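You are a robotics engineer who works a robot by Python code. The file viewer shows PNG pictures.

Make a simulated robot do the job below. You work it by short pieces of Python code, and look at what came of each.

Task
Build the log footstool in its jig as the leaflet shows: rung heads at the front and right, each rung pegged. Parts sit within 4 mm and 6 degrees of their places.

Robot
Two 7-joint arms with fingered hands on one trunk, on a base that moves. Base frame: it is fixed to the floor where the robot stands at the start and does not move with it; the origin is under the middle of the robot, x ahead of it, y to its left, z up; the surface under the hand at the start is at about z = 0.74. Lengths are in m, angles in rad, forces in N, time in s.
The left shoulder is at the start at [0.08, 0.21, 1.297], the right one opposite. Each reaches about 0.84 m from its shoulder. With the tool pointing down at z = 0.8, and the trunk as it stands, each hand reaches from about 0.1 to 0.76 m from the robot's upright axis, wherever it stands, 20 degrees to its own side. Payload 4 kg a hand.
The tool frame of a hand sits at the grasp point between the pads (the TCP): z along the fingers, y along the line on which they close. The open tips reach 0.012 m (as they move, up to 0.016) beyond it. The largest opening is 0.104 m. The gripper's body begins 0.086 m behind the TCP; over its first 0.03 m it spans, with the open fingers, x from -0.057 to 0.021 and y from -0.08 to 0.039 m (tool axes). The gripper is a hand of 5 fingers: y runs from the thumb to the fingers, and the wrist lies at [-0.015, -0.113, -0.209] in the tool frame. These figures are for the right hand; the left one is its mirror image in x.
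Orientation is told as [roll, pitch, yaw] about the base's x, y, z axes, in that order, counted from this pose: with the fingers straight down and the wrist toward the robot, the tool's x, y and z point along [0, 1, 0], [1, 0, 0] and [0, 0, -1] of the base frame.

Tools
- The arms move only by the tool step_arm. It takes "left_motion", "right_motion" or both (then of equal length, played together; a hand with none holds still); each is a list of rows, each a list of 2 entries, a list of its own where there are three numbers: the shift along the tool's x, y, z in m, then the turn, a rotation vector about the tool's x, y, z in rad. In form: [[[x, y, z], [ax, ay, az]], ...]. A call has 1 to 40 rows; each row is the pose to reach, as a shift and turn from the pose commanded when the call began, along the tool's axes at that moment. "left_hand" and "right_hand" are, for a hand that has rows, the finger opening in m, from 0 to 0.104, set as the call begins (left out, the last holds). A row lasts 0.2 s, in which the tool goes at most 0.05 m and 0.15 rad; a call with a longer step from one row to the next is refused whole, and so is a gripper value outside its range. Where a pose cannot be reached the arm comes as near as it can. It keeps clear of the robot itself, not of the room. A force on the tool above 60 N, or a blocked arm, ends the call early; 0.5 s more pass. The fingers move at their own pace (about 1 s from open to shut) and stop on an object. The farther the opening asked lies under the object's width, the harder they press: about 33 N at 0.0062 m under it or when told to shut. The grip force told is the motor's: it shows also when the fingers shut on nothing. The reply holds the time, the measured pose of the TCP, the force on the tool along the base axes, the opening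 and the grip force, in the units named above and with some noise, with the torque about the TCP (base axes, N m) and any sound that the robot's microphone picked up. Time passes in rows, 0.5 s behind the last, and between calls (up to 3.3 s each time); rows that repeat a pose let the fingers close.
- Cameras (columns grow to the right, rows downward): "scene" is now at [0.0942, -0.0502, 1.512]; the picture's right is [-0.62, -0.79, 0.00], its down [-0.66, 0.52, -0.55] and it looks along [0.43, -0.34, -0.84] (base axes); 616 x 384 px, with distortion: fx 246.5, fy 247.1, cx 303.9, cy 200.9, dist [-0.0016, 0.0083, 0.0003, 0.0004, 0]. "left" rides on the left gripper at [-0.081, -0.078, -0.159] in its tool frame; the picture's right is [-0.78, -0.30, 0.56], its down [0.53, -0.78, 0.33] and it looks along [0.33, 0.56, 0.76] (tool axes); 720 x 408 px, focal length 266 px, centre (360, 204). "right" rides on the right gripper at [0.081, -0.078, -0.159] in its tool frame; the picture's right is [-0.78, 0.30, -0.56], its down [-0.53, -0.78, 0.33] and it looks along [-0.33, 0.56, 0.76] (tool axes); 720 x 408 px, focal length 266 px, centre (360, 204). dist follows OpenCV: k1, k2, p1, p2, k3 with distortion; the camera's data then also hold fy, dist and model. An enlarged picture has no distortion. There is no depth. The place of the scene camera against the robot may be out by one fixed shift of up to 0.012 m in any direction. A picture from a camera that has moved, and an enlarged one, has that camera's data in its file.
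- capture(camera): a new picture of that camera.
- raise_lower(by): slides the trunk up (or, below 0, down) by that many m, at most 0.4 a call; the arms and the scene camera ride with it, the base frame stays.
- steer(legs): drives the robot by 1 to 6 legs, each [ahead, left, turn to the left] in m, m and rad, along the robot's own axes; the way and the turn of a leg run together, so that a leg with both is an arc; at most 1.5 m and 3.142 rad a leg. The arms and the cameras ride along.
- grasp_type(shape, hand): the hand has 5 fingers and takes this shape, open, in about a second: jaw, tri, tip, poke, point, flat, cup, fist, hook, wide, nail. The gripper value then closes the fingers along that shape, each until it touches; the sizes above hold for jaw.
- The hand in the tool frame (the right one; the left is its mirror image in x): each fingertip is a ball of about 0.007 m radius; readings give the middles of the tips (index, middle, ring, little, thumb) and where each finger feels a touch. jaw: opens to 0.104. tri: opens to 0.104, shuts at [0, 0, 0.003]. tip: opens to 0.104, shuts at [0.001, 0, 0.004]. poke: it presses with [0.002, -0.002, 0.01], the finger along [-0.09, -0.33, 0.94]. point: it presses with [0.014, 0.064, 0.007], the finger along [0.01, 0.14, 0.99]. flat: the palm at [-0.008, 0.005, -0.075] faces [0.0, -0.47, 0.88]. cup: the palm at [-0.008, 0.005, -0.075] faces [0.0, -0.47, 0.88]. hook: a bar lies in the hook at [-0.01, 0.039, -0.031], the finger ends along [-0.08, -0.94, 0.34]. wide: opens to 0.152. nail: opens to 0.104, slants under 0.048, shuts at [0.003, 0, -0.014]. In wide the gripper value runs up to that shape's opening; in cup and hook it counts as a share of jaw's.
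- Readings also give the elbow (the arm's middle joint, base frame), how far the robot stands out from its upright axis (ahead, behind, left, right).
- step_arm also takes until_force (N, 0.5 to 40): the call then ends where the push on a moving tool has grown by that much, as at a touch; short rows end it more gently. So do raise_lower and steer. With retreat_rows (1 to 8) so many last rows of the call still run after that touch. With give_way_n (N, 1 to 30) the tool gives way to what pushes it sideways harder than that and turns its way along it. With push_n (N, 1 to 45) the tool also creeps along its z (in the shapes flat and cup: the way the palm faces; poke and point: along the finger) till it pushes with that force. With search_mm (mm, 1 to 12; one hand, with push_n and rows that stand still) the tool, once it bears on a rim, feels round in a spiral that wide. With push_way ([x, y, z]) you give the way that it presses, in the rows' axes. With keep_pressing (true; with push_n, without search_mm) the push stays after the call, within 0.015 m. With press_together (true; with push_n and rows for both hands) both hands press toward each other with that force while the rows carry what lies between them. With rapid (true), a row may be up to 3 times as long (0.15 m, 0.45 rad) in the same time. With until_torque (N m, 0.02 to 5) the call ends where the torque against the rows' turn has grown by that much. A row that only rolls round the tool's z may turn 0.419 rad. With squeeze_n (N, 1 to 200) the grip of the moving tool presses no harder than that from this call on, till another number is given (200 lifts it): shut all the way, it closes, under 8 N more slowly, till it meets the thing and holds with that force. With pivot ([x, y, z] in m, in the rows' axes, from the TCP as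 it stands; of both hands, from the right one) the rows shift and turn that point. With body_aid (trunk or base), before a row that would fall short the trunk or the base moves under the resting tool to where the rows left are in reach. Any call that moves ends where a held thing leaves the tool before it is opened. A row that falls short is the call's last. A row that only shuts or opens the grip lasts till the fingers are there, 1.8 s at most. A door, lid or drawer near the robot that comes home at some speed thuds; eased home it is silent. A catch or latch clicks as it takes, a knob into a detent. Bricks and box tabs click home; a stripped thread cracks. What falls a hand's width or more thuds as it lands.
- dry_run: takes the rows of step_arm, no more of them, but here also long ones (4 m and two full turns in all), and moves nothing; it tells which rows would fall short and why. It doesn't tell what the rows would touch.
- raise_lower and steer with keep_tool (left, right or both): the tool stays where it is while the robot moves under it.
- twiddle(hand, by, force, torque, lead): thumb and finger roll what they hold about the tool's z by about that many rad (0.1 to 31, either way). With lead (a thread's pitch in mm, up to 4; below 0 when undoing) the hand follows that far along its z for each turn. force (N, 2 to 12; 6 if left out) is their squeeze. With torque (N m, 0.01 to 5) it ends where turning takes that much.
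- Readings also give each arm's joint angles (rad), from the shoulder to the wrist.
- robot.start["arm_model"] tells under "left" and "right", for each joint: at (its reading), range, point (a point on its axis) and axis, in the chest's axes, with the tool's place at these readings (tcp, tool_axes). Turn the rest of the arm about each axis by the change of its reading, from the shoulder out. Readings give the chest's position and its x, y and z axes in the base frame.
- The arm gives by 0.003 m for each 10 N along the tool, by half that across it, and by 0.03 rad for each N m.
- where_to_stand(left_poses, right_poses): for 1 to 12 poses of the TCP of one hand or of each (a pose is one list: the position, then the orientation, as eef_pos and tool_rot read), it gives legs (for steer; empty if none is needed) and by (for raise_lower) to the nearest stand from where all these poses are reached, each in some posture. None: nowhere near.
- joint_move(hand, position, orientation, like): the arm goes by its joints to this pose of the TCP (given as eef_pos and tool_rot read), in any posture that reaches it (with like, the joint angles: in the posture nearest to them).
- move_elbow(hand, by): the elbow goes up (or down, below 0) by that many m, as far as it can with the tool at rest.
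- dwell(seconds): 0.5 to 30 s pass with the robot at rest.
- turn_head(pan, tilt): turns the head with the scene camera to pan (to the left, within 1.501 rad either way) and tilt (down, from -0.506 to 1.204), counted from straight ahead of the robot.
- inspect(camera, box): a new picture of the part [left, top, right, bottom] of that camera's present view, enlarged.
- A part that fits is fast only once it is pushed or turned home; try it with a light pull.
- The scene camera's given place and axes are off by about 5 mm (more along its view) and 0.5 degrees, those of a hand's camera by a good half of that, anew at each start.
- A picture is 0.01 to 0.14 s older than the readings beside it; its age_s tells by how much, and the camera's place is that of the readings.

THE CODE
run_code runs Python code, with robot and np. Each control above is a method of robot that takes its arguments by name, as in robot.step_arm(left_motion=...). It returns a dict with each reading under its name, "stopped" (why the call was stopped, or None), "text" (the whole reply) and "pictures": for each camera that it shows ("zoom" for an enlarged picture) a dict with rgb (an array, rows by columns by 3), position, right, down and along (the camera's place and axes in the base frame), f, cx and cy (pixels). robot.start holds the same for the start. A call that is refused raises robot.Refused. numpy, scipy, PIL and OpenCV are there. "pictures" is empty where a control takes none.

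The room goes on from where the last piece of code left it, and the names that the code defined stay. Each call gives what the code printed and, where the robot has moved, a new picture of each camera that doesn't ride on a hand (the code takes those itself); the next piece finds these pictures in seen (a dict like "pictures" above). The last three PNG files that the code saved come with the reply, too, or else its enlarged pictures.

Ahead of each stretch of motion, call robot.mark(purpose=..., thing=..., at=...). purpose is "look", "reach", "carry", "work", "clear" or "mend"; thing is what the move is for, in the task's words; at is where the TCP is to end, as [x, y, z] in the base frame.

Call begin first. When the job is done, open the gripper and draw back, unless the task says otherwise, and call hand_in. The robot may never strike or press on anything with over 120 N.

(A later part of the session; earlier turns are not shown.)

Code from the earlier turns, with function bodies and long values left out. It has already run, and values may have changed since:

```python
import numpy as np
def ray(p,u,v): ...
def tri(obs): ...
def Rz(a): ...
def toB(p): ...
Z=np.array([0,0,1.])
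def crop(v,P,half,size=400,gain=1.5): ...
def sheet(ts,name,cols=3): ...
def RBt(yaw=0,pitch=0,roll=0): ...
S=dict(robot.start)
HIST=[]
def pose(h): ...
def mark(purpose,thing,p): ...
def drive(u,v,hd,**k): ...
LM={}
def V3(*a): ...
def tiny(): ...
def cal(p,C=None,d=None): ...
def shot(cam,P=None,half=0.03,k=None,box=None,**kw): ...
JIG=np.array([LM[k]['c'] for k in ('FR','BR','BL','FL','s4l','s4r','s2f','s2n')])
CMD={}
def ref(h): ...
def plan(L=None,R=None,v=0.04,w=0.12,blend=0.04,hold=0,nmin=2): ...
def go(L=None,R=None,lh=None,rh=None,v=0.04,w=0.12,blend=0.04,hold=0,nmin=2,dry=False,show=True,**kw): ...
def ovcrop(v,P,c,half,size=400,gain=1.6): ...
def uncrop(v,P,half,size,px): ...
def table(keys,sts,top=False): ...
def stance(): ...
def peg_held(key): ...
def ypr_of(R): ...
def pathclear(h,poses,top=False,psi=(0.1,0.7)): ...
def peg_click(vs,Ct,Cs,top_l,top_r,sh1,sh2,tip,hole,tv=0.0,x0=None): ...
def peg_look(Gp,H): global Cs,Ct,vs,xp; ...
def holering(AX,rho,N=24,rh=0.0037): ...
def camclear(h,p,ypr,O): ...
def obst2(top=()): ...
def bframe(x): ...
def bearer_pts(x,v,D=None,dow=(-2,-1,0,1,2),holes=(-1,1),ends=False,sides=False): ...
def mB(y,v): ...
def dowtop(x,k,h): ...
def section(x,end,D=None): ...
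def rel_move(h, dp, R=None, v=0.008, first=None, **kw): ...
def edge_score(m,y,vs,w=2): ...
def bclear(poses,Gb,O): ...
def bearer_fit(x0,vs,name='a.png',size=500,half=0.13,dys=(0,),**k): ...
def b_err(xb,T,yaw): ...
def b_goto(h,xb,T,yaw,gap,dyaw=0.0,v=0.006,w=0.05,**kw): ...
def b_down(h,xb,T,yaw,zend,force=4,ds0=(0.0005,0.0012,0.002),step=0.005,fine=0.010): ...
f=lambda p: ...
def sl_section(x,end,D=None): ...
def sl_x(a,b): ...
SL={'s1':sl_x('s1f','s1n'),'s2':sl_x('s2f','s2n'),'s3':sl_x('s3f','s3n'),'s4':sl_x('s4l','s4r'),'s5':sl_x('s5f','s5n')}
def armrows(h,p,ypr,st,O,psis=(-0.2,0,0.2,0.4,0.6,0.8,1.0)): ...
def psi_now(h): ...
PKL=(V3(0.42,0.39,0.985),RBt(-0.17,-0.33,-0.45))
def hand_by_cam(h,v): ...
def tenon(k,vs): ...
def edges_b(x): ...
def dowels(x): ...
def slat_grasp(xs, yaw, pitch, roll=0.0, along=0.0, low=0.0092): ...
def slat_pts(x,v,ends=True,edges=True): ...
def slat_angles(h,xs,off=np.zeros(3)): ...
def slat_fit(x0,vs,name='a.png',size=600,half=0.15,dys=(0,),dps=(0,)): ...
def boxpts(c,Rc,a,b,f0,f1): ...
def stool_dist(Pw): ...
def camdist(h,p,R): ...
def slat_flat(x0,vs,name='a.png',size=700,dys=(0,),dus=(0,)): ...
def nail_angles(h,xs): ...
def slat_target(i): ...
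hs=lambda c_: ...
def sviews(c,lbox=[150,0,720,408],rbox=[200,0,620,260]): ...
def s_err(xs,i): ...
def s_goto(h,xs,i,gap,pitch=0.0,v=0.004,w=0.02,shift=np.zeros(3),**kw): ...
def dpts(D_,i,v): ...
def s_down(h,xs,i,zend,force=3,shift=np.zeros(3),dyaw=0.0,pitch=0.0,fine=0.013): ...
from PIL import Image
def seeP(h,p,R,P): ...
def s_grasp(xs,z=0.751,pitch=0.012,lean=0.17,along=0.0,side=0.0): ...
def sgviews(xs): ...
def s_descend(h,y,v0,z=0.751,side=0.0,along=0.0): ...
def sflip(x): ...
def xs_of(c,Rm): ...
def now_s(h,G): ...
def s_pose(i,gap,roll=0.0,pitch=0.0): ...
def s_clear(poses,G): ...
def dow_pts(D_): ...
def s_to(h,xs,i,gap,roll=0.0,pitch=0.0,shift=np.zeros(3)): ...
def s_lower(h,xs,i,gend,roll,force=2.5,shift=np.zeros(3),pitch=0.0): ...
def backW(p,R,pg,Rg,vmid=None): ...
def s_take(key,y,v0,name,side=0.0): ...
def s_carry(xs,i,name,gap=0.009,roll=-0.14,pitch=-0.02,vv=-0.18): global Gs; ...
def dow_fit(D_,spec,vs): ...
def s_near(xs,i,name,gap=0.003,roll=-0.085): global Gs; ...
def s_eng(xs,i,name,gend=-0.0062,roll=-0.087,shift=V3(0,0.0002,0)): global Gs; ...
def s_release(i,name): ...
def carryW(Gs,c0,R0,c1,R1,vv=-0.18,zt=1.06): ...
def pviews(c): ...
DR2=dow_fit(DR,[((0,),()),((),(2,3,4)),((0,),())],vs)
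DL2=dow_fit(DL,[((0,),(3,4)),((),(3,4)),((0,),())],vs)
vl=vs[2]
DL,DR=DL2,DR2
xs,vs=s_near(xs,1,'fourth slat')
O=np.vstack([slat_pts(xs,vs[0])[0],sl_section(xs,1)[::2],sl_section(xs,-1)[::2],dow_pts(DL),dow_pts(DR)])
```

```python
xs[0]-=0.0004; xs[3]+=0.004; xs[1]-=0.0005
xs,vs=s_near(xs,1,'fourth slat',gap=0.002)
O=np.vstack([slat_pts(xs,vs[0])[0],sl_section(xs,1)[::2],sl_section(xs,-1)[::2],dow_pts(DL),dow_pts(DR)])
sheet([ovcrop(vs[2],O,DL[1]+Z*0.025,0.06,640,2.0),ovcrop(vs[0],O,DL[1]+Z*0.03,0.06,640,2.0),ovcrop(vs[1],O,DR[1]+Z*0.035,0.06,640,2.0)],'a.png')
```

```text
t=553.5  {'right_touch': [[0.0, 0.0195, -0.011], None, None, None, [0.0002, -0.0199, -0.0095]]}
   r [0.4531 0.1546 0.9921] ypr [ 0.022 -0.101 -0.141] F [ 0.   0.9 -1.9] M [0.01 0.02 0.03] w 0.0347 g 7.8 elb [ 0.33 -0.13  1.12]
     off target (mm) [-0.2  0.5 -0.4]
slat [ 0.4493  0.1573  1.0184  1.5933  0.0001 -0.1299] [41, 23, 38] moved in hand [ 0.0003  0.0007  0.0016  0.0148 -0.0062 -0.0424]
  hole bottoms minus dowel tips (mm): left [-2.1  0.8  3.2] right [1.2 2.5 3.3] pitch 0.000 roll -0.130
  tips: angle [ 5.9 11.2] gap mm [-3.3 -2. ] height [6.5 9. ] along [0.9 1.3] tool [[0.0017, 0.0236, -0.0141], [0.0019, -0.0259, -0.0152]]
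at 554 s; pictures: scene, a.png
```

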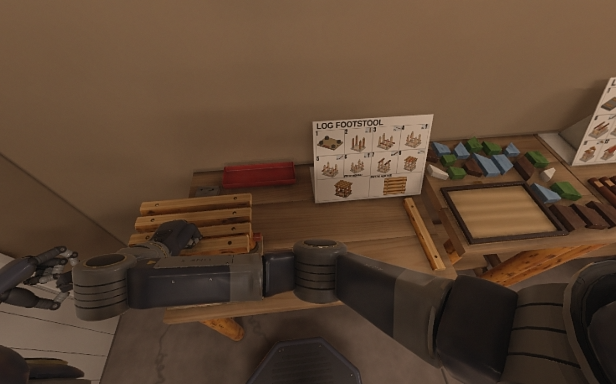

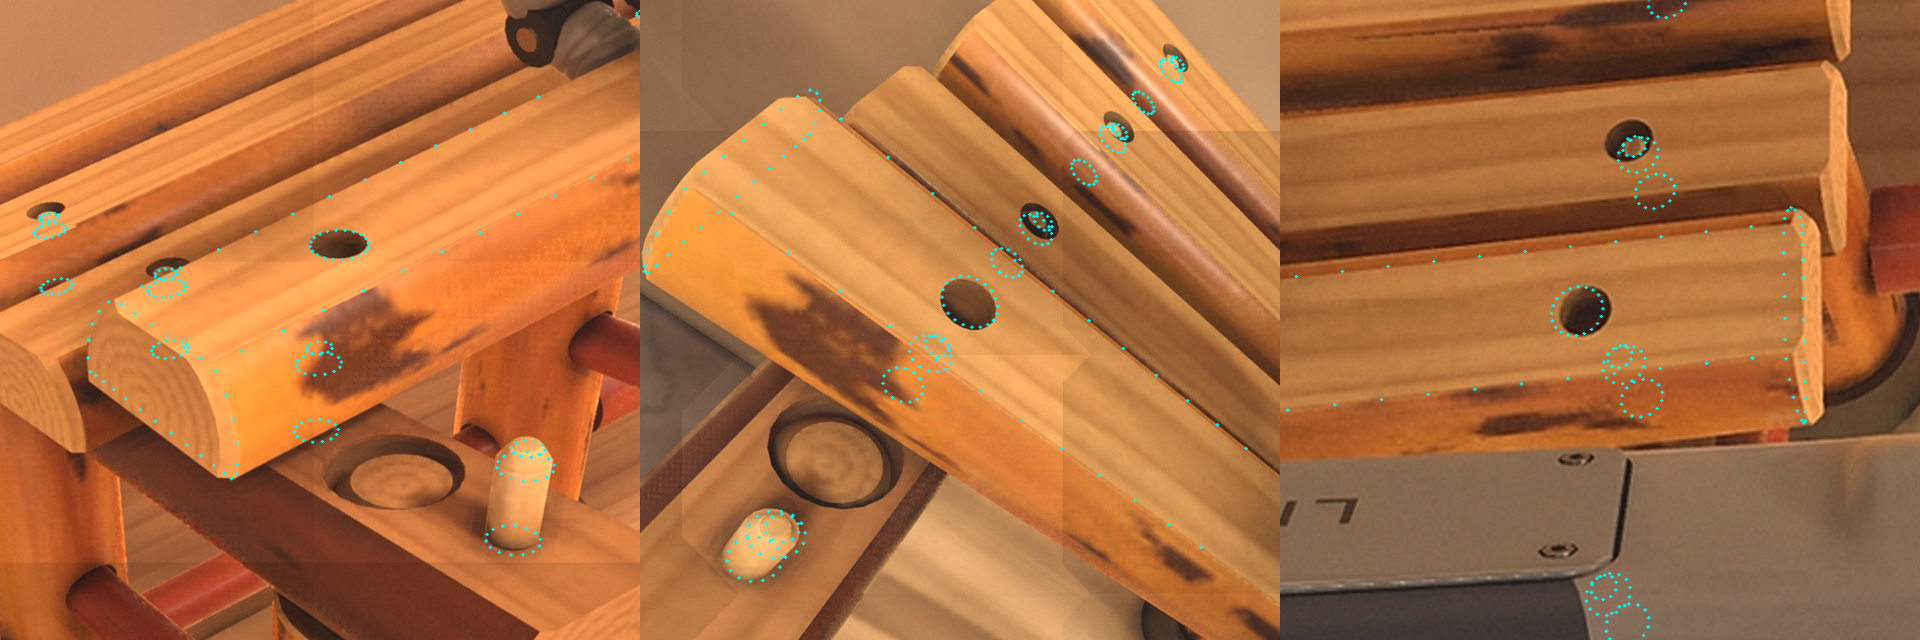

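```python
xs[1]-=0.0011; xs[3]=1.5895; xs[5]=-0.11; xs[2]=1.0177; s_err(xs,1)
xs,vs=s_eng(xs,1,'fourth slat',gend=-0.006,roll=-0.11,shift=V3(0,0.0002,0))
```

```text
hole bottoms minus dowel tips (mm): left [-2.1 -0.3  2.5] right [0.5 1.4 2.6] pitch 0.000 roll -0.110
t=555.4  {'right_touch': [[-0.0005, 0.0202, -0.0106], None, None, None, [0.0001, -0.0196, -0.0096]]}
   r [0.4538 0.1541 0.9837] ypr [ 0.01  -0.101 -0.135] F [-0.2 -0.6 -0.8] M [ 0.01  0.01 -0.01] w 0.0347 g 7.8 elb [ 0.33 -0.13  1.11]
     off target (mm) [-0.2  0.  -0.1]
slat [ 0.4497  0.1565  1.0105  1.5809  0.0026 -0.1211] [41, 22, 41] moved in hand [-0.0003  0.0009  0.0012  0.0028  0.0085 -0.0111]
  hole bottoms minus dowel tips (mm): left [-0.6 -0.1 -4.9] right [ 0.2  1.6 -4.4] pitch 0.003 roll -0.121
  tips: angle [5.1 9.7] gap mm [-3.  -2.5] height [6.2 8.2] along [1.2 1.6] tool [[0.0017, 0.0236, -0.0141], [0.0019, -0.0259, -0.0152]]
at 555 s; pictures: scene, a.png
```

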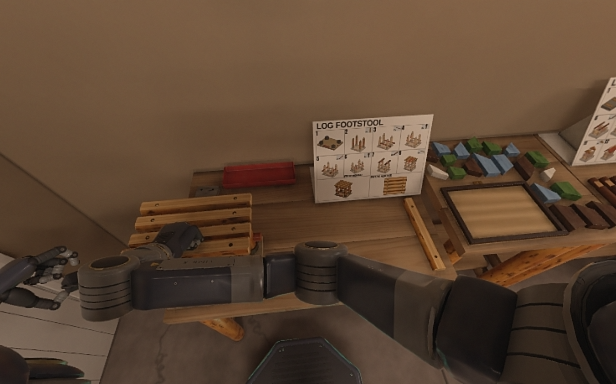

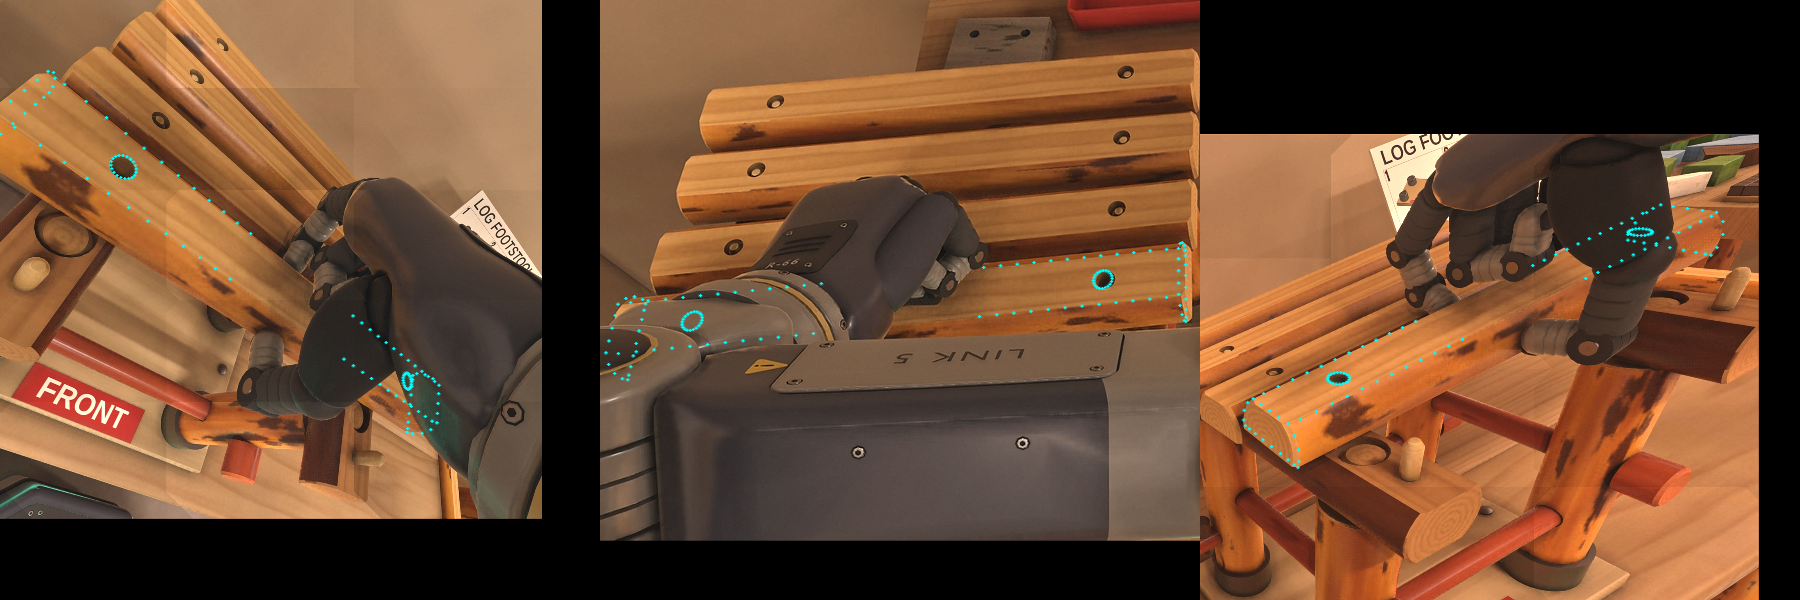

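```python
xa,vs=s_release(1,'fourth slat')
```

```text
t=557.1  
   r [0.4522 0.1518 0.9856] ypr [ 0.01  -0.101 -0.135] F [-0.1  0.5 -0.3] M [ 0.01 -0.03 -0.03] w 0.0465 g 0.0 elb [ 0.34 -0.13  1.12]
     off target (mm) [ 0.1 -2.4  0.4]
slat [ 0.4526  0.1564  0.9981  1.5772 -0.0047  0.0201] [42, 31, 35] moved in hand [ 0.0002  0.0007  0.0018  0.0005 -0.0047  0.0201]
at 557 s; pictures: scene, a.png
```

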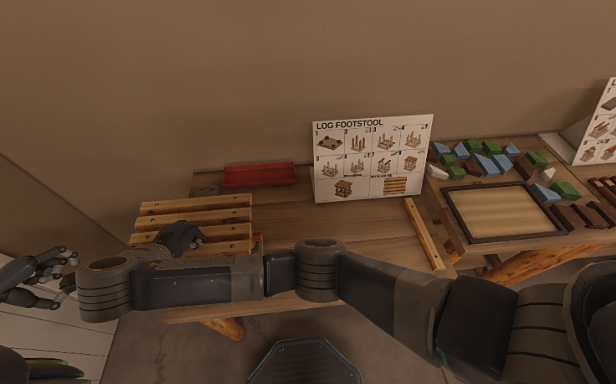

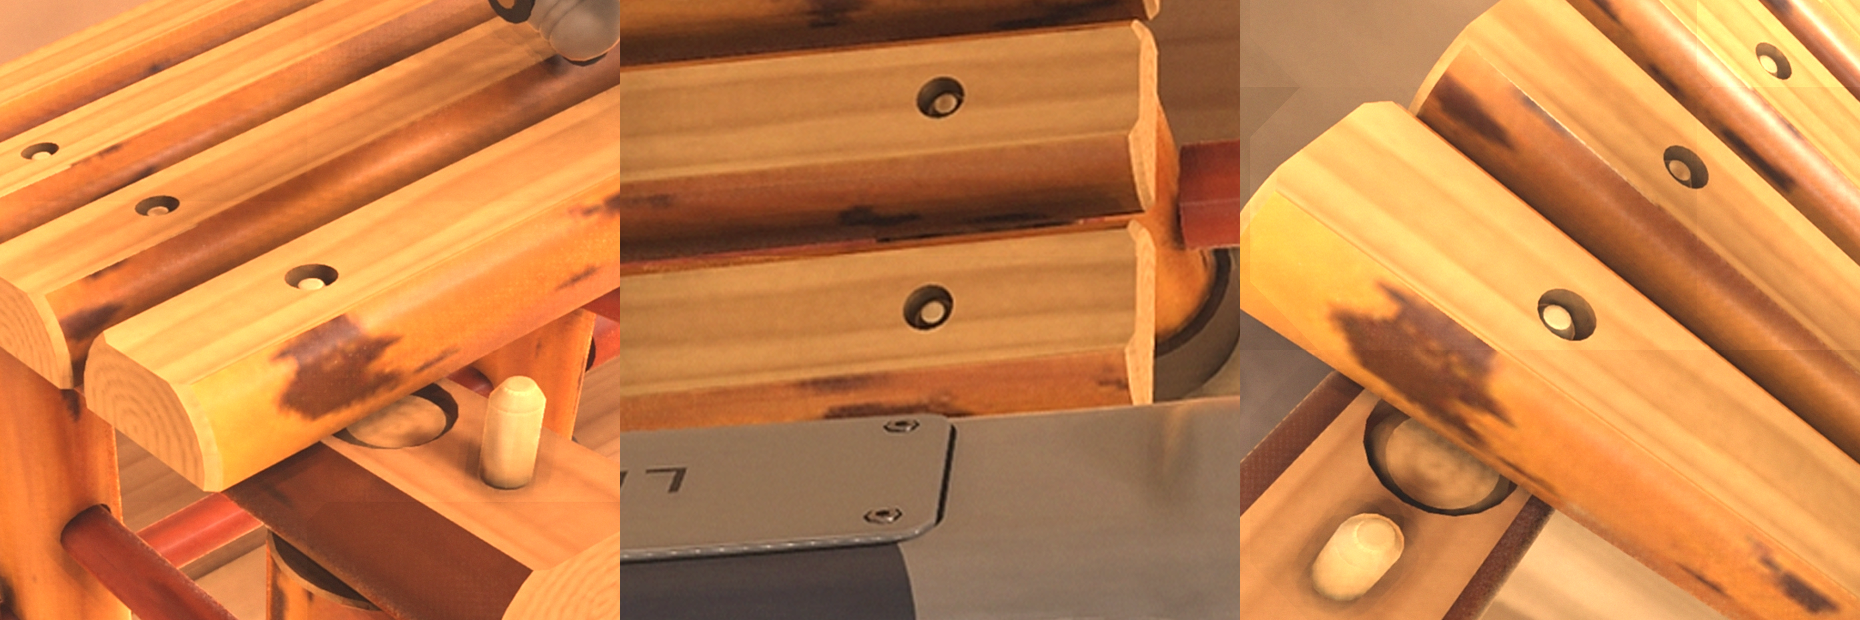

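```python
x5=SL['s5']; v5=shot('scene',np.vstack([JIG,x5[:3]+V3(0.16,-0.05,0),x5[:3]+V3(-0.16,-0.05,0)]),k=6,verbose=False)
y5=slat_flat(x5,[v5],dys=(0,0.03,-0.03),dus=(0,0.005,-0.005,0.01,-0.01),size=900)
pg,Rg=s_grasp(y5); yp=tuple(ypr_of(Rg))
keys=[('s5','right',tuple(pg),yp),('s5 hov','right',tuple(pg+Z*0.06),yp),('s5 up','right',(0.54,-0.42,0.95),(1.2,0,-0.17)),('mid','right',(0.53,-0.22,1.04),(0.6,0.0,-0.17)),('mid2','right',(0.5,-0.07,1.04),(0.2,0.0,-0.15)),
      ('p0','right',(0.408,0.153,0.985),(0,-0.1,-0.135)),('p0 hi','right',(0.408,0.14,1.035),(0,-0.1,-0.135)),('PKL','left',tuple(PKL[0]),tuple(ypr_of(PKL[1])))]
table(keys,[(0.11,-0.2,0,1.25),(0.11,-0.17,0,1.25),(0.11,-0.17,0,1.28),(0.11,-0.2,0,1.3),(0.11,-0.25,0,1.3)],top=True)
table(keys,[(0.11,-0.14,0,1.22),(0.11,-0.2,0.15,1.28),(0.11,-0.22,0.25,1.3),(0.11,-0.18,0.1,1.26),(0.11,-0.3,0.0,1.3)],top=True)
```

```text
slat [ 0.5668 -0.5466  0.7613  0.0337  0.      0.    ] [88]
                     (0.11, -0.2, 0, 1.25)      (0.11, -0.17, 0, 1.25)     (0.11, -0.17, 0, 1.28)      (0.11, -0.2, 0, 1.3)      (0.11, -0.25, 0, 1.3)   
s5 r                m0.51/0.78 q4 0.8 c0.470   m0.49/0.78 q4 0.7 c0.459   m0.56/0.71 q4 0.6 c0.467   m0.63/0.73 q4 0.6 c0.483   m0.67/0.88 q4 0.7 c0.504 
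s5 hov r            m0.38/0.70 q4 1.0 c0.467   m0.36/0.70 q4 0.9 c0.454   m0.42/0.75 q4 0.8 c0.458   m0.48/0.76 q4 0.9 c0.473   m0.53/0.76 q4 1.0 c0.497 
s5 up r             m0.39/0.57 q4 1.9 c0.417   m0.36/0.52 q4 1.8 c0.398   m0.43/0.50 q4 1.8 c0.395   m0.51/0.57 q4 1.8 c0.417   m0.58/0.67 q4 1.8 c0.457 
mid r               m0.12/0.51 q4 2.1 c0.304   m0.13/0.46 q4 2.1 c0.292   m0.24/0.47 q4 2.1 c0.308   m0.29/0.53 q4 2.0 c0.328   m0.30/0.64 q4 1.9 c0.340 
mid2 r              m0.12/0.28 q4 1.6 c0.205   m0.09/0.27 q4 1.7 c0.196   m0.16/0.31 q4 1.7 c0.208   m0.23/0.36 q4 1.6 c0.221   m0.27/0.39 q4 1.4 c0.229 
p0 r                m0.41/0.42 q4 0.3 c0.170   m0.31/0.36 q4 0.6 c0.149   m0.37/0.39 q4 0.6 c0.158   m0.49/0.52 q4 0.2 c0.185             far            
p0 hi r             m0.29/0.34 q4 0.5 c0.190   m0.21/0.29 q4 0.8 c0.168   m0.25/0.32 q4 0.8 c0.178   m0.36/0.38 q4 0.5 c0.204             far            
PKL l               m0.20/0.20 q4 0.8 c0.110   m0.17/0.17 q4 1.0 c0.100   m0.20/0.20 q4 1.0 c0.111   m0.24/0.24 q4 0.7 c0.133   m0.23/0.30 q4 0.1 c0.177 
                     (0.11, -0.14, 0, 1.22)    (0.11, -0.2, 0.15, 1.28)   (0.11, -0.22, 0.25, 1.3)   (0.11, -0.18, 0.1, 1.26)    (0.11, -0.3, 0.0, 1.3)  
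s5 r                m0.41/0.75 q4 0.7 c0.444   m0.53/0.61 q4 0.8 c0.456   m0.55/0.55 q4 0.8 c0.456   m0.48/0.64 q4 0.8 c0.451   m0.72/0.90 q4 0.9 c0.532 
s5 hov r            m0.28/0.68 q4 0.9 c0.442   m0.39/0.49 q4 1.0 c0.451   m0.42/0.42 q4 1.0 c0.448   m0.35/0.54 q4 1.0 c0.447   m0.60/0.79 q4 1.1 c0.527 
s5 up r             m0.27/0.49 q4 1.8 c0.386   m0.32/0.32 q4 1.9 c0.396   m0.47/0.55 q4 2.0 c0.395   m0.37/0.37 q4 1.9 c0.391   m0.63/0.70 q4 1.9 c0.494 
mid r               m0.04/0.43 q4 2.1 c0.264   m0.17/0.40 q4 2.2 c0.314   m0.22/0.37 q4 2.2 c0.328   m0.12/0.40 q4 2.2 c0.297   m0.33/0.66 q4 1.8 c0.349 
mid2 r             m-0.01/0.23 q4 1.8 c0.171   m0.12/0.26 q4 1.7 c0.210   m0.15/0.29 q4 1.7 c0.217   m0.08/0.24 q4 1.8 c0.198   m0.33/0.43 q4 1.2 c0.235 
p0 r                m0.20/0.30 q4 0.9 c0.121   m0.36/0.41 q4 0.5 c0.162   m0.40/0.44 q4 0.4 c0.171   m0.30/0.37 q4 0.6 c0.148             far            
p0 hi r             m0.11/0.22 q4 1.0 c0.137   m0.24/0.31 q4 0.7 c0.181   m0.27/0.33 q4 0.6 c0.190   m0.19/0.28 q4 0.8 c0.167             far            
PKL l               m0.15/0.23 q4 1.2 c0.088   m0.28/0.36 q4 0.8 c0.135   m0.32/0.52 q4 0.6 c0.163   m0.26/0.28 q4 0.9 c0.116             far
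at 557 s; pictures: a.png
```

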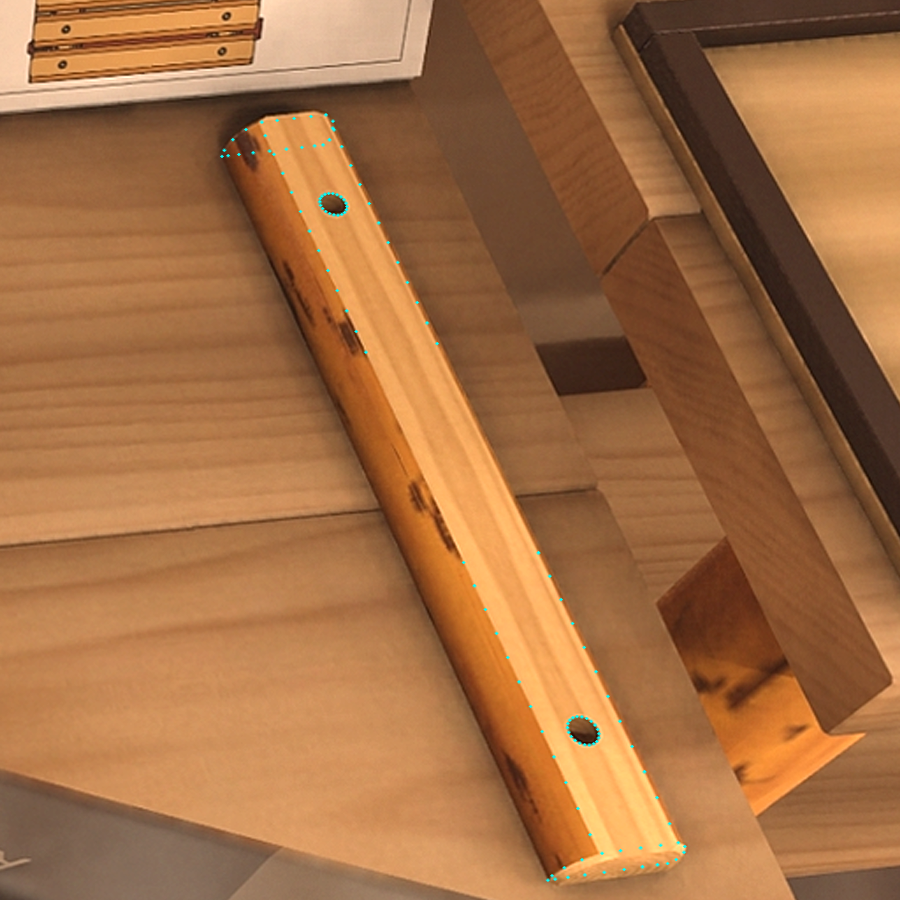

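```python
print({k:v for k,v in S.items() if 'stand' in k or 'base' in k or 'chest' in k})
b=robot.capture(camera='scene')['pictures']['scene']; b['cam']='scene'; b['S']=dict(S); vc=cal(b)
def onz(v,px,z): d=ray(v,*px); return v['position']+d*(z-v['position'][2])/d[2]
vv=shot('scene',box=[200,230,560,384],k=4,verbose=False)
Image.fromarray(np.clip(vv['rgb'].astype(float)*1.6,0,255).astype(np.uint8)).save('a.png'); print(vv['rgb'].shape)
for px in ((378,320),(235,337)): print(onz(vc,px,0.02))
print([ (round(H_['time_s']),np.round(toB(H_['chest position']),2).tolist()) for H_ in HIST[::25]])
```

```text
{'stands out': [0.428, 0.27, 0.662, 0.298], 'chest position': [0.0632, -0.1028, 1.3062], 'chest axes': [[0.9587, -0.2843, -0.0015], [0.2843, 0.9587, -0.0021], [0.0021, 0.0016, 1.0]]}
(616, 1440, 3)
[ 0.4069 -0.5279  0.02  ]
[0.404 0.26  0.02 ]
[(2, [0.11, 0.01, 1.3]), (78, [0.11, 0.01, 1.3]), (140, [0.11, 0.01, 1.3]), (197, [0.11, 0.17, 1.23]), (264, [-0.08, -0.15, 1.23]), (324, [0.1, 0.25, 1.26]), (383, [0.09, -0.08, 1.31]), (458, [0.09, -0.08, 1.3]), (528, [0.09, -0.08, 1.31])]
at 557 s; pictures: a.png
```

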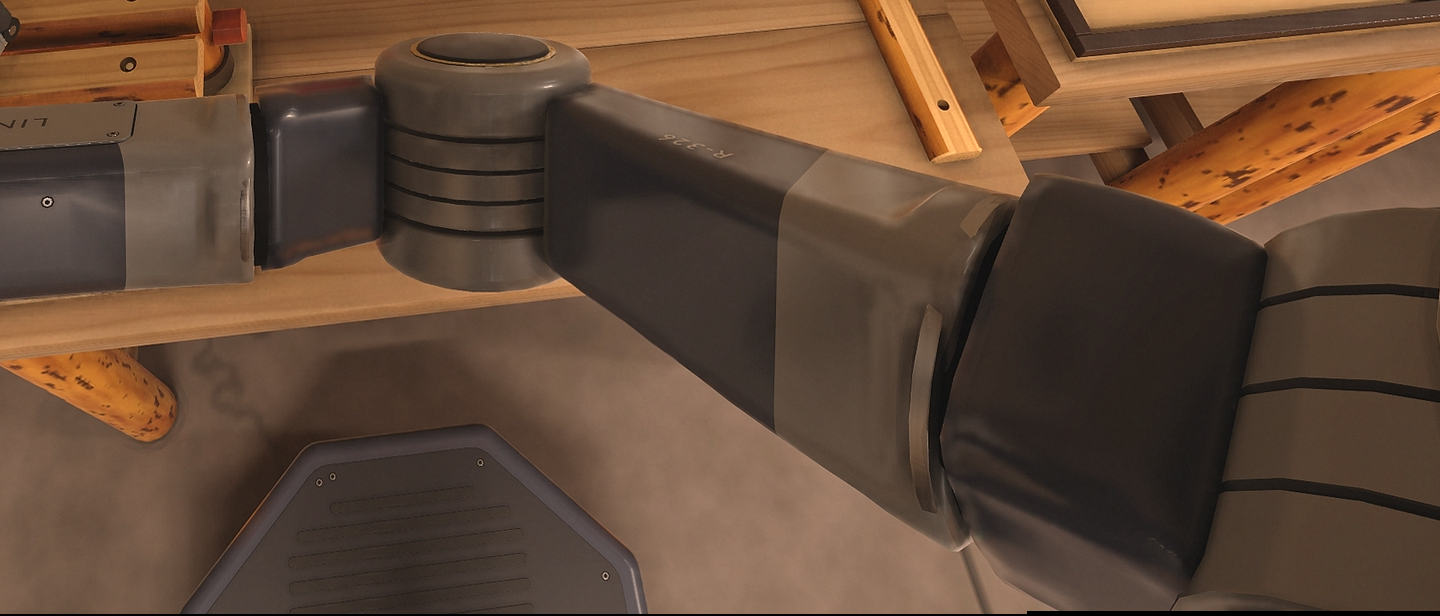

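```python
p,R=pose('right'); CMD['right']=None
tg=(V3(0.475,0.10,1.045),RBt(0.1,-0.08,-0.14))
mark('clear','fourth slat',tg[0])
go(R=[(p+V3(-0.002,0,0.05),R,0.02),tg],v=0.03,rh=0.048)
v5a=shot('scene',np.vstack([JIG,V3(0.4,-0.75,0.85),V3(0.8,-0.75,0.85)]),k=6,verbose=False)
mark('reach','last slat',tg[0]+V3(0.016,-0.097,0))
drive(0.108,-0.182,0.0,keep_tool='left'); CMD['left']=None; CMD['right']=None; st=stance()
v5b=shot('scene',np.vstack([JIG,V3(0.4,-0.75,0.85),V3(0.8,-0.75,0.85)]),k=6,verbose=False)
y5=slat_flat(y5,[v5a,v5b],name=None)
cN=V3(0.52,-0.66,0.82)
sheet([crop(v5a,cN,0.15,900,1.8),crop(v5b,cN,0.15,900,1.8)],'a.png')
```

```text
t=558.9  
   r [0.4744 0.101  1.0456] ypr [ 0.098 -0.085 -0.142] F [ 0.7  0.8 -0.5] M [ 0.03 -0.02 -0.03] w 0.0473 g 0.0 elb [ 0.36 -0.17  1.11]
     off target (mm) [-0.6  1.   0.6]
t=561.7  
   l [0.4198 0.391  0.9827] ypr [-0.174 -0.329 -0.449] F [ 0.4 -0.1 -0.4] M [0.04 0.01 0.  ] w 0.0503 g 0.2 elb [0.19 0.23 1.09]
   r [ 0.4933 -0.0015  1.0453] ypr [ 0.092 -0.082 -0.14 ] F [-0.1 -0.2  0.3] M [ 0.04 -0.01 -0.01] w 0.0473 g 0.0 elb [ 0.38 -0.27  1.11]
stance [ 0.1078 -0.1804 -0.0032  1.3053]
slat [ 0.5668 -0.5466  0.7613  0.0334  0.      0.    ] [86, 54]
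at 562 s; pictures: scene, a.png
```

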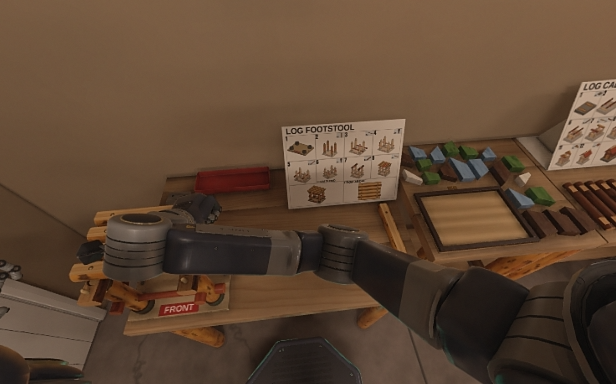

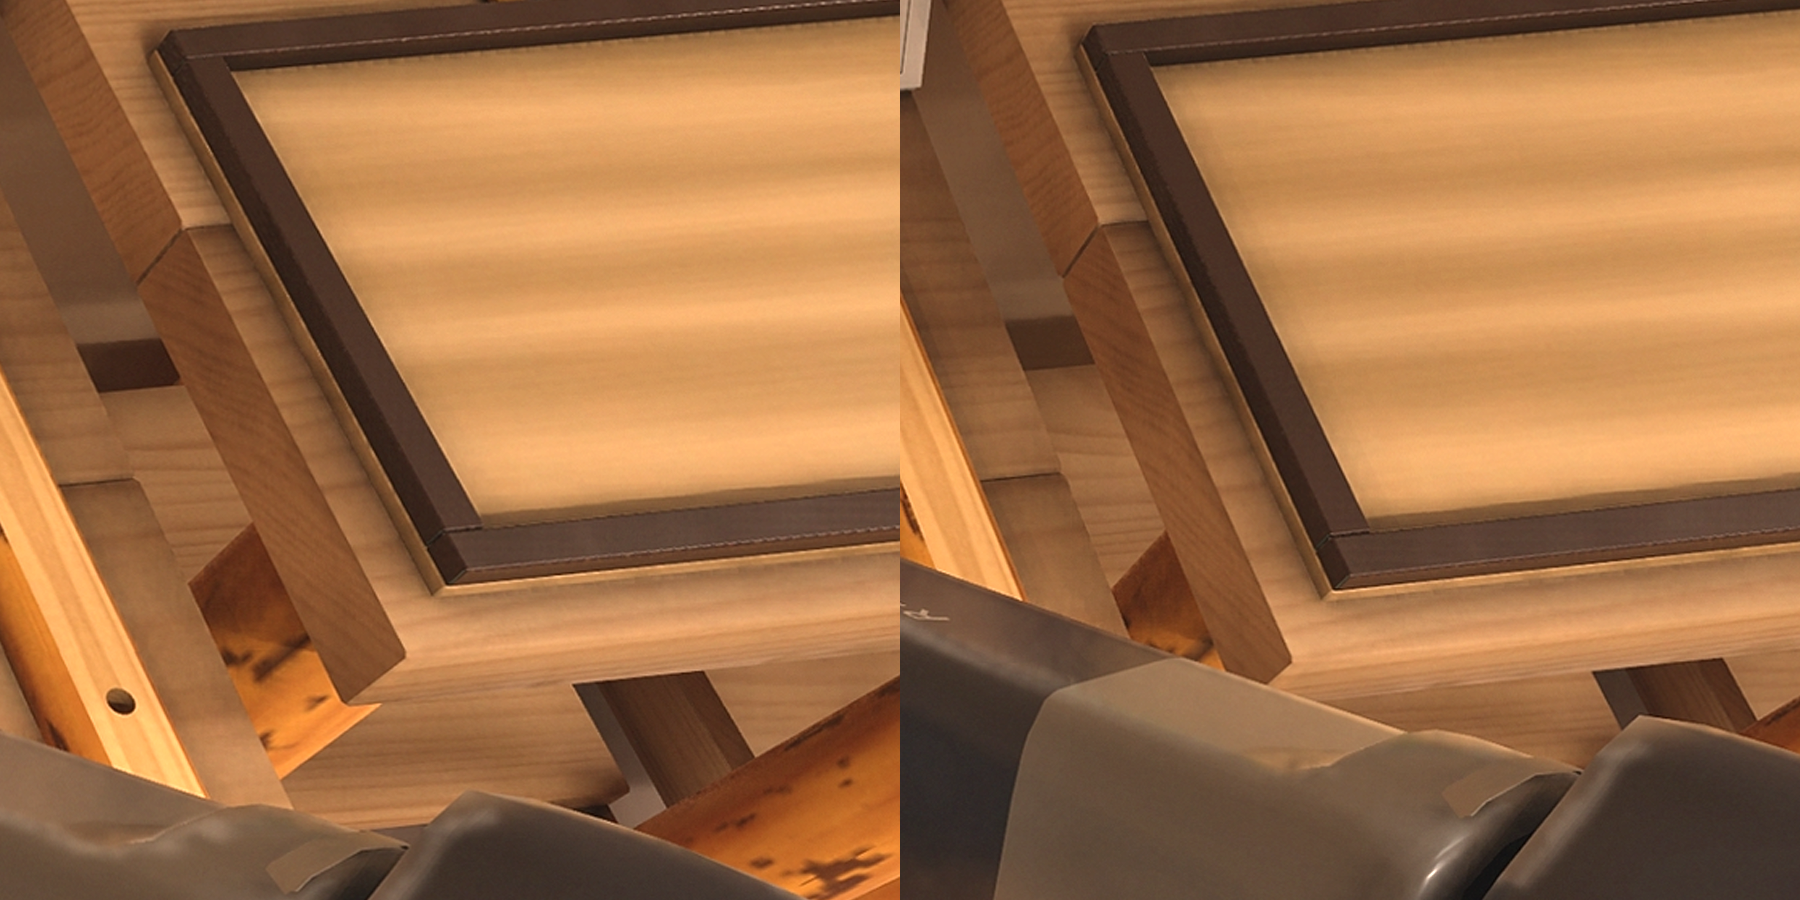

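```python
def tri2(pa,pb): 
    a=uncrop(v5a,cN,0.15,900,pa); b_=uncrop(v5b,cN,0.15,900,(pb[0]-900,pb[1])); return tri([(v5a,*a),(v5b,*b_)])
for n,pa,pb in (('bench front corner',(404,657),(1291,661)),('seam top',(182,229),(1100,225)),('seam bottom',(139,282),(1063,275)),('tray front corner top',(468,568),(1351,574)),('tray inner front',(483,526),(1369,531)),('tray back top',(174,32),(1094,27)),('own bench seam',(133,479),(1060,473))):
    print(n,tri2(pa,pb))
tiny()
```

```text
bench front corner (array([ 0.4524, -0.612 ,  0.8161]), array([0., 0.]))
seam top (array([ 0.6179, -0.6131,  0.8142]), array([0.0001, 0.0001]))
seam bottom (array([ 0.6146, -0.6091,  0.7853]), array([0.0003, 0.0003]))
tray front corner top (array([ 0.4688, -0.6265,  0.8426]), array([0.0002, 0.0002]))
tray inner front (array([ 0.4822, -0.6384,  0.8427]), array([0.0002, 0.0002]))
tray back top (array([ 0.6808, -0.622 ,  0.8476]), array([0.0002, 0.0002]))
own bench seam (array([ 0.5586, -0.6047,  0.7379]), array([0., 0.]))
at 562 s; pictures: t.png
```

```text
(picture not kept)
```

```python
SL['s5']=y5
Rg=RBt(y5[3]+np.pi/2,0.012,-0.17); s_=Rz(y5[3])[:,1]
pd=V3(y5[0],y5[1],0.7545)+s_*0.027; print(pd)
W=[(V3(0.53,-0.22,1.03),RBt(0.7,-0.03,-0.16),0.06),(V3(0.56,-0.44,0.93),RBt(1.4,0,-0.17),0.06),(pd+V3(0,0.008,0.08),Rg,0.03),(pd+Z*0.028,Rg)]
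P=plan(R=W,v=0.042,w=0.13); pc_=pathclear('right',P['right'],top=True); print(len(P['right']),pc_.min(1)); assert pc_[1].min()>0.12
r=go(R=W,v=0.042,w=0.13,dry=True); assert 'every row is in reach' in r['text']
mark('reach','last slat',W[-1][0])
go(R=W,v=0.042,w=0.13,rh=0.104)
print(S['right_fingertips'])
def sgviews5(xs):
    return [shot('right',box=[0,0,720,408],k=4,verbose=False),shot('scene',np.vstack([JIG,xs[:3]+V3(0.17,-0.1,0),xs[:3]+V3(-0.15,-0.1,0)]),k=6,verbose=False)]
vs=sgviews5(y5); y=slat_flat(y5,vs)
print(hand_by_cam('right',vs[0])[0]); nail_angles('right',y)
```

```text
[ 0.5659 -0.5196  0.7545]
18 [0.194 0.179]
dry 18 rows: every row is in reach
right 
t=565.6  
   r [ 0.5644 -0.519   0.7844] ypr [ 1.604  0.016 -0.174] F [ 0.5 -0.7 -0.9] M [ 0.02  0.04 -0.04] w 0.0999 g 0.1 elb [ 0.26 -0.54  1.06]
     off target (mm) [-1.5  0.6  1.9]
[[-0.0002, 0.055, 0.003], [-0.0091, -0.0039, -0.0467], [-0.0247, -0.0072, -0.0557], [-0.0365, -0.0077, -0.062], [0.0005, -0.0596, 0.0019]]
slat [ 0.5655 -0.5466  0.7613  0.0324  0.      0.    ] [53, 50]
[ 0.5654 -0.5203  0.7846]
  tips: angle [23.2 49.9] gap mm [62.1 22.1] height [39.3 42.1] along [ 0.5 -0.3] tool [[-0.0002, 0.055, 0.003], [0.0005, -0.0596, 0.0019]]
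at 566 s; pictures: scene, a.png
```

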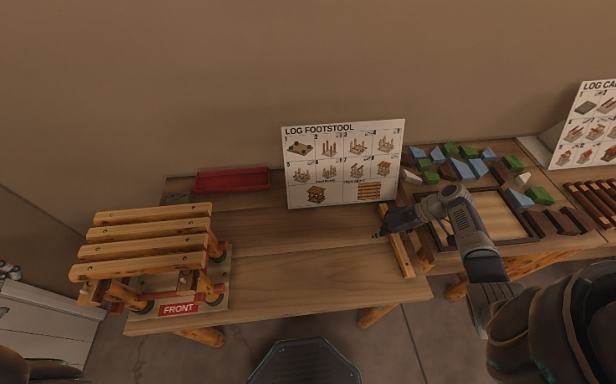

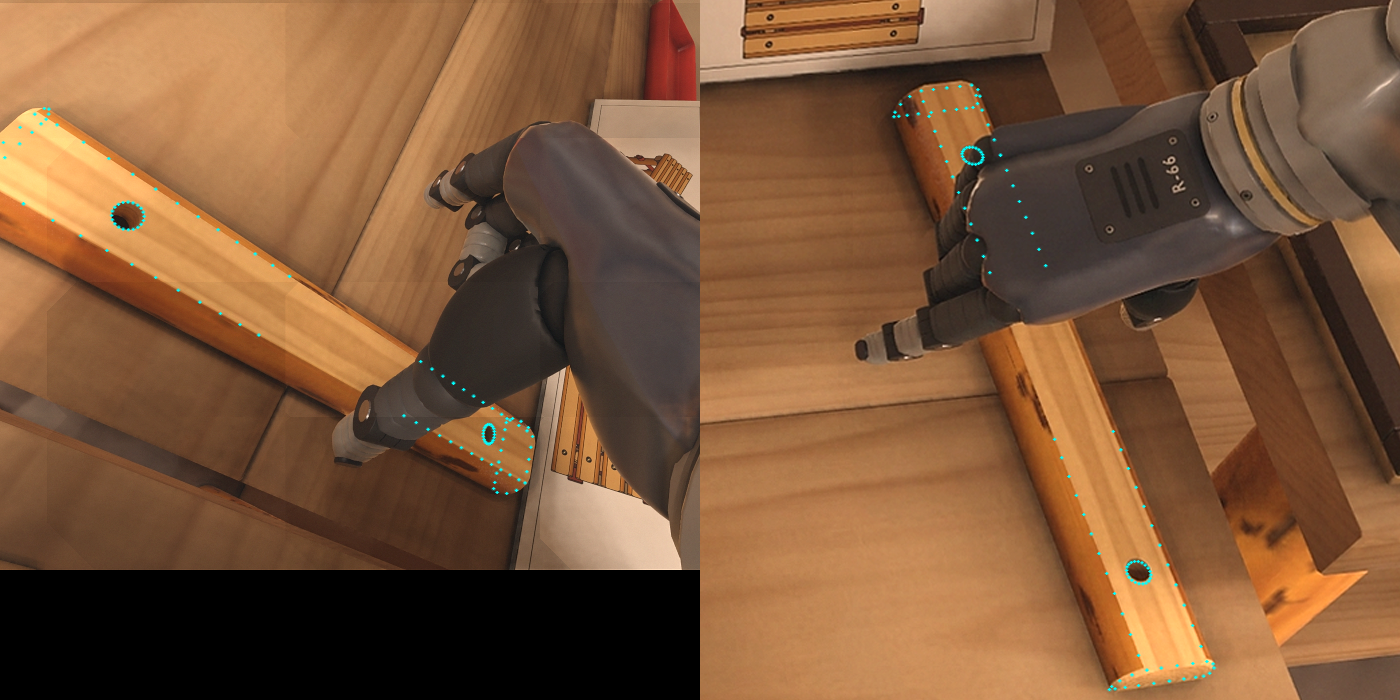

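```python
SL['s5']=y; p,R=ref('right'); R1=RBt(y[3]+np.pi/2,-0.008,-0.17); s_=Rz(y[3])[:,1]
pl=p+s_*0.0012-Z*0.0305
LM['s5f']['gone']=True; LM['s5n']['gone']=True
W=[(pl,R1,0.003),(pl+s_*0.040,R1,0.002),(pl+s_*0.020+Z*0.005,R1)]
mark('work','last slat',W[-1][0])
go(R=W,v=0.0085,w=0.05)
vs=sgviews5(y); x0=y.copy(); x0[:3]+=s_*0.035; y=slat_flat(x0,vs,dys=(0,0.04,-0.04,0.08,-0.08),dus=(0,0.004,-0.004))
print(hand_by_cam('right',vs[0])[0]); nail_angles('right',y)
```

```text
t=568.9  
   r [ 0.5646 -0.4972  0.7575] ypr [ 1.606 -0.008 -0.172] F [ 0.1  0.8 -0.3] M [-0.03  0.   -0.03] w 0.0953 g 0.0 elb [ 0.27 -0.54  1.05]
     off target (mm) [ 0.1  0.9 -0.5]
slat [ 0.5638 -0.5122  0.7613  0.056   0.      0.    ] [76, 9]
[ 0.5646 -0.4972  0.7575]
  tips: angle [ 7.9 12.3] gap mm [42.8 18. ] height [13.7 13.8] along [3.4 0.2] tool [[-0.0002, 0.055, 0.003], [0.0005, -0.0596, 0.0019]]
at 584 s; pictures: scene, a.png
```

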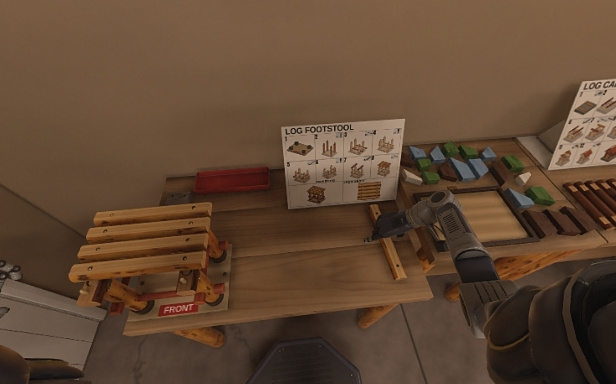

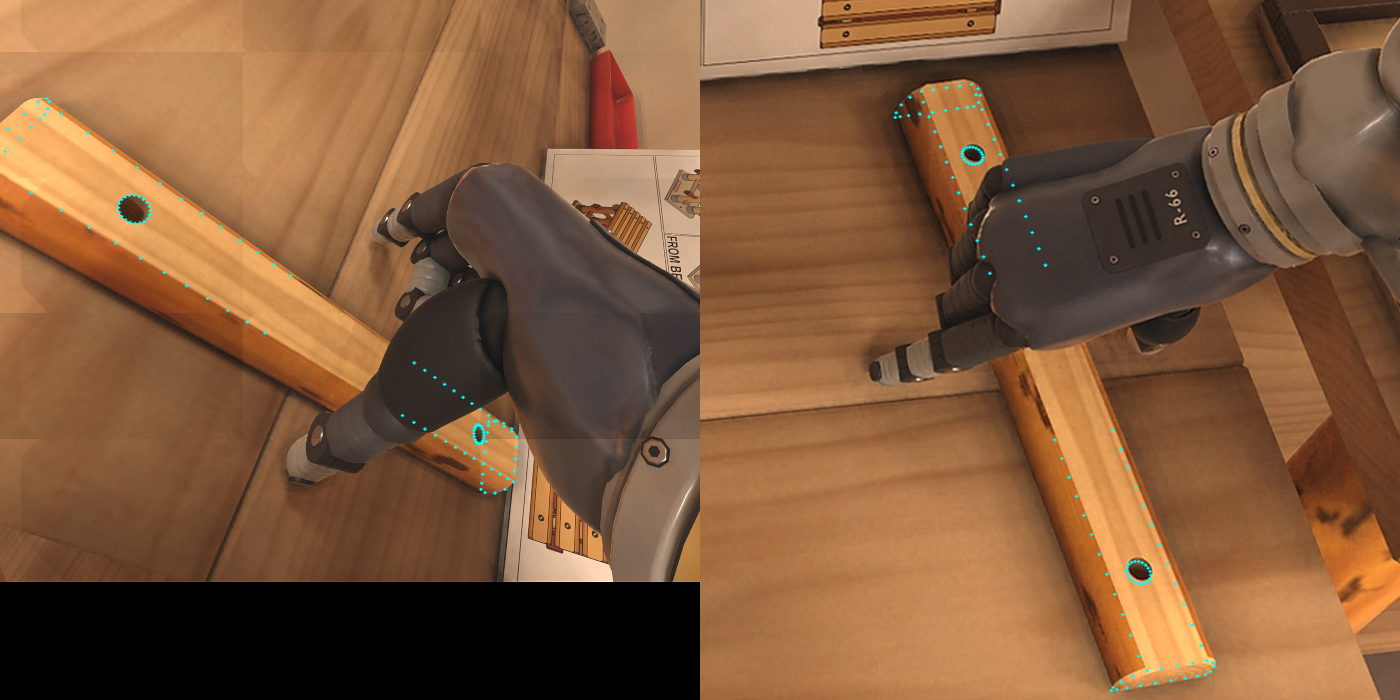

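```python
SL['s5']=y; pg,Rg=s_grasp(y); p,R=ref('right')
mark('reach','last slat',pg+Z*0.013)
go(R=[(V3(pg[0],pg[1]+0.001,p[2]+0.001),Rg,0.003),(pg+Z*0.013,Rg)],v=0.011,w=0.05,nmin=5,rh=0.048)
print(S['right_fingertips'])
vs=sgviews5(y); y=slat_flat(y,vs,dys=(0,0.01,-0.01),dus=(0,0.002,-0.002))
print(hand_by_cam('right',vs[0])[0]); nail_angles('right',y)
print('scene only',slat_flat(y,[vs[1]],name=None),'right only',slat_flat(y,[vs[0]],name=None))
```

```text
t=585.6  
   r [ 0.5691 -0.5132  0.7502] ypr [ 1.621  0.007 -0.166] F [-0.3  1.1  0. ] M [0.01 0.   0.  ] w 0.0533 g 3.0 elb [ 0.28 -0.54  1.06]
     off target (mm) [ 1.9 -1.2 -0.9]
[[0.0003, 0.0331, -0.0102], [-0.0087, -0.0027, -0.0468], [-0.0245, -0.0068, -0.055], [-0.0365, -0.0077, -0.062], [0.0008, -0.0332, -0.0106]]
slat [ 0.5648 -0.5134  0.7613  0.0544  0.      0.    ] [52, 75]
[ 0.5691 -0.5132  0.7502]
  tips: angle [23.9 25. ] gap mm [8.5 8.9] height [18.7 19.5] along [2.5 1.7] tool [[0.0003, 0.0331, -0.0102], [0.0008, -0.0332, -0.0106]]
slat [ 0.565  -0.5132  0.7613  0.0547  0.      0.    ] [79]
slat [ 0.5648 -0.5135  0.7613  0.0537  0.      0.    ] [51]
scene only [ 0.565  -0.5132  0.7613  0.0547  0.      0.    ] right only [ 0.5648 -0.5135  0.7613  0.0537  0.      0.    ]
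at 586 s; pictures: scene, a.png
```

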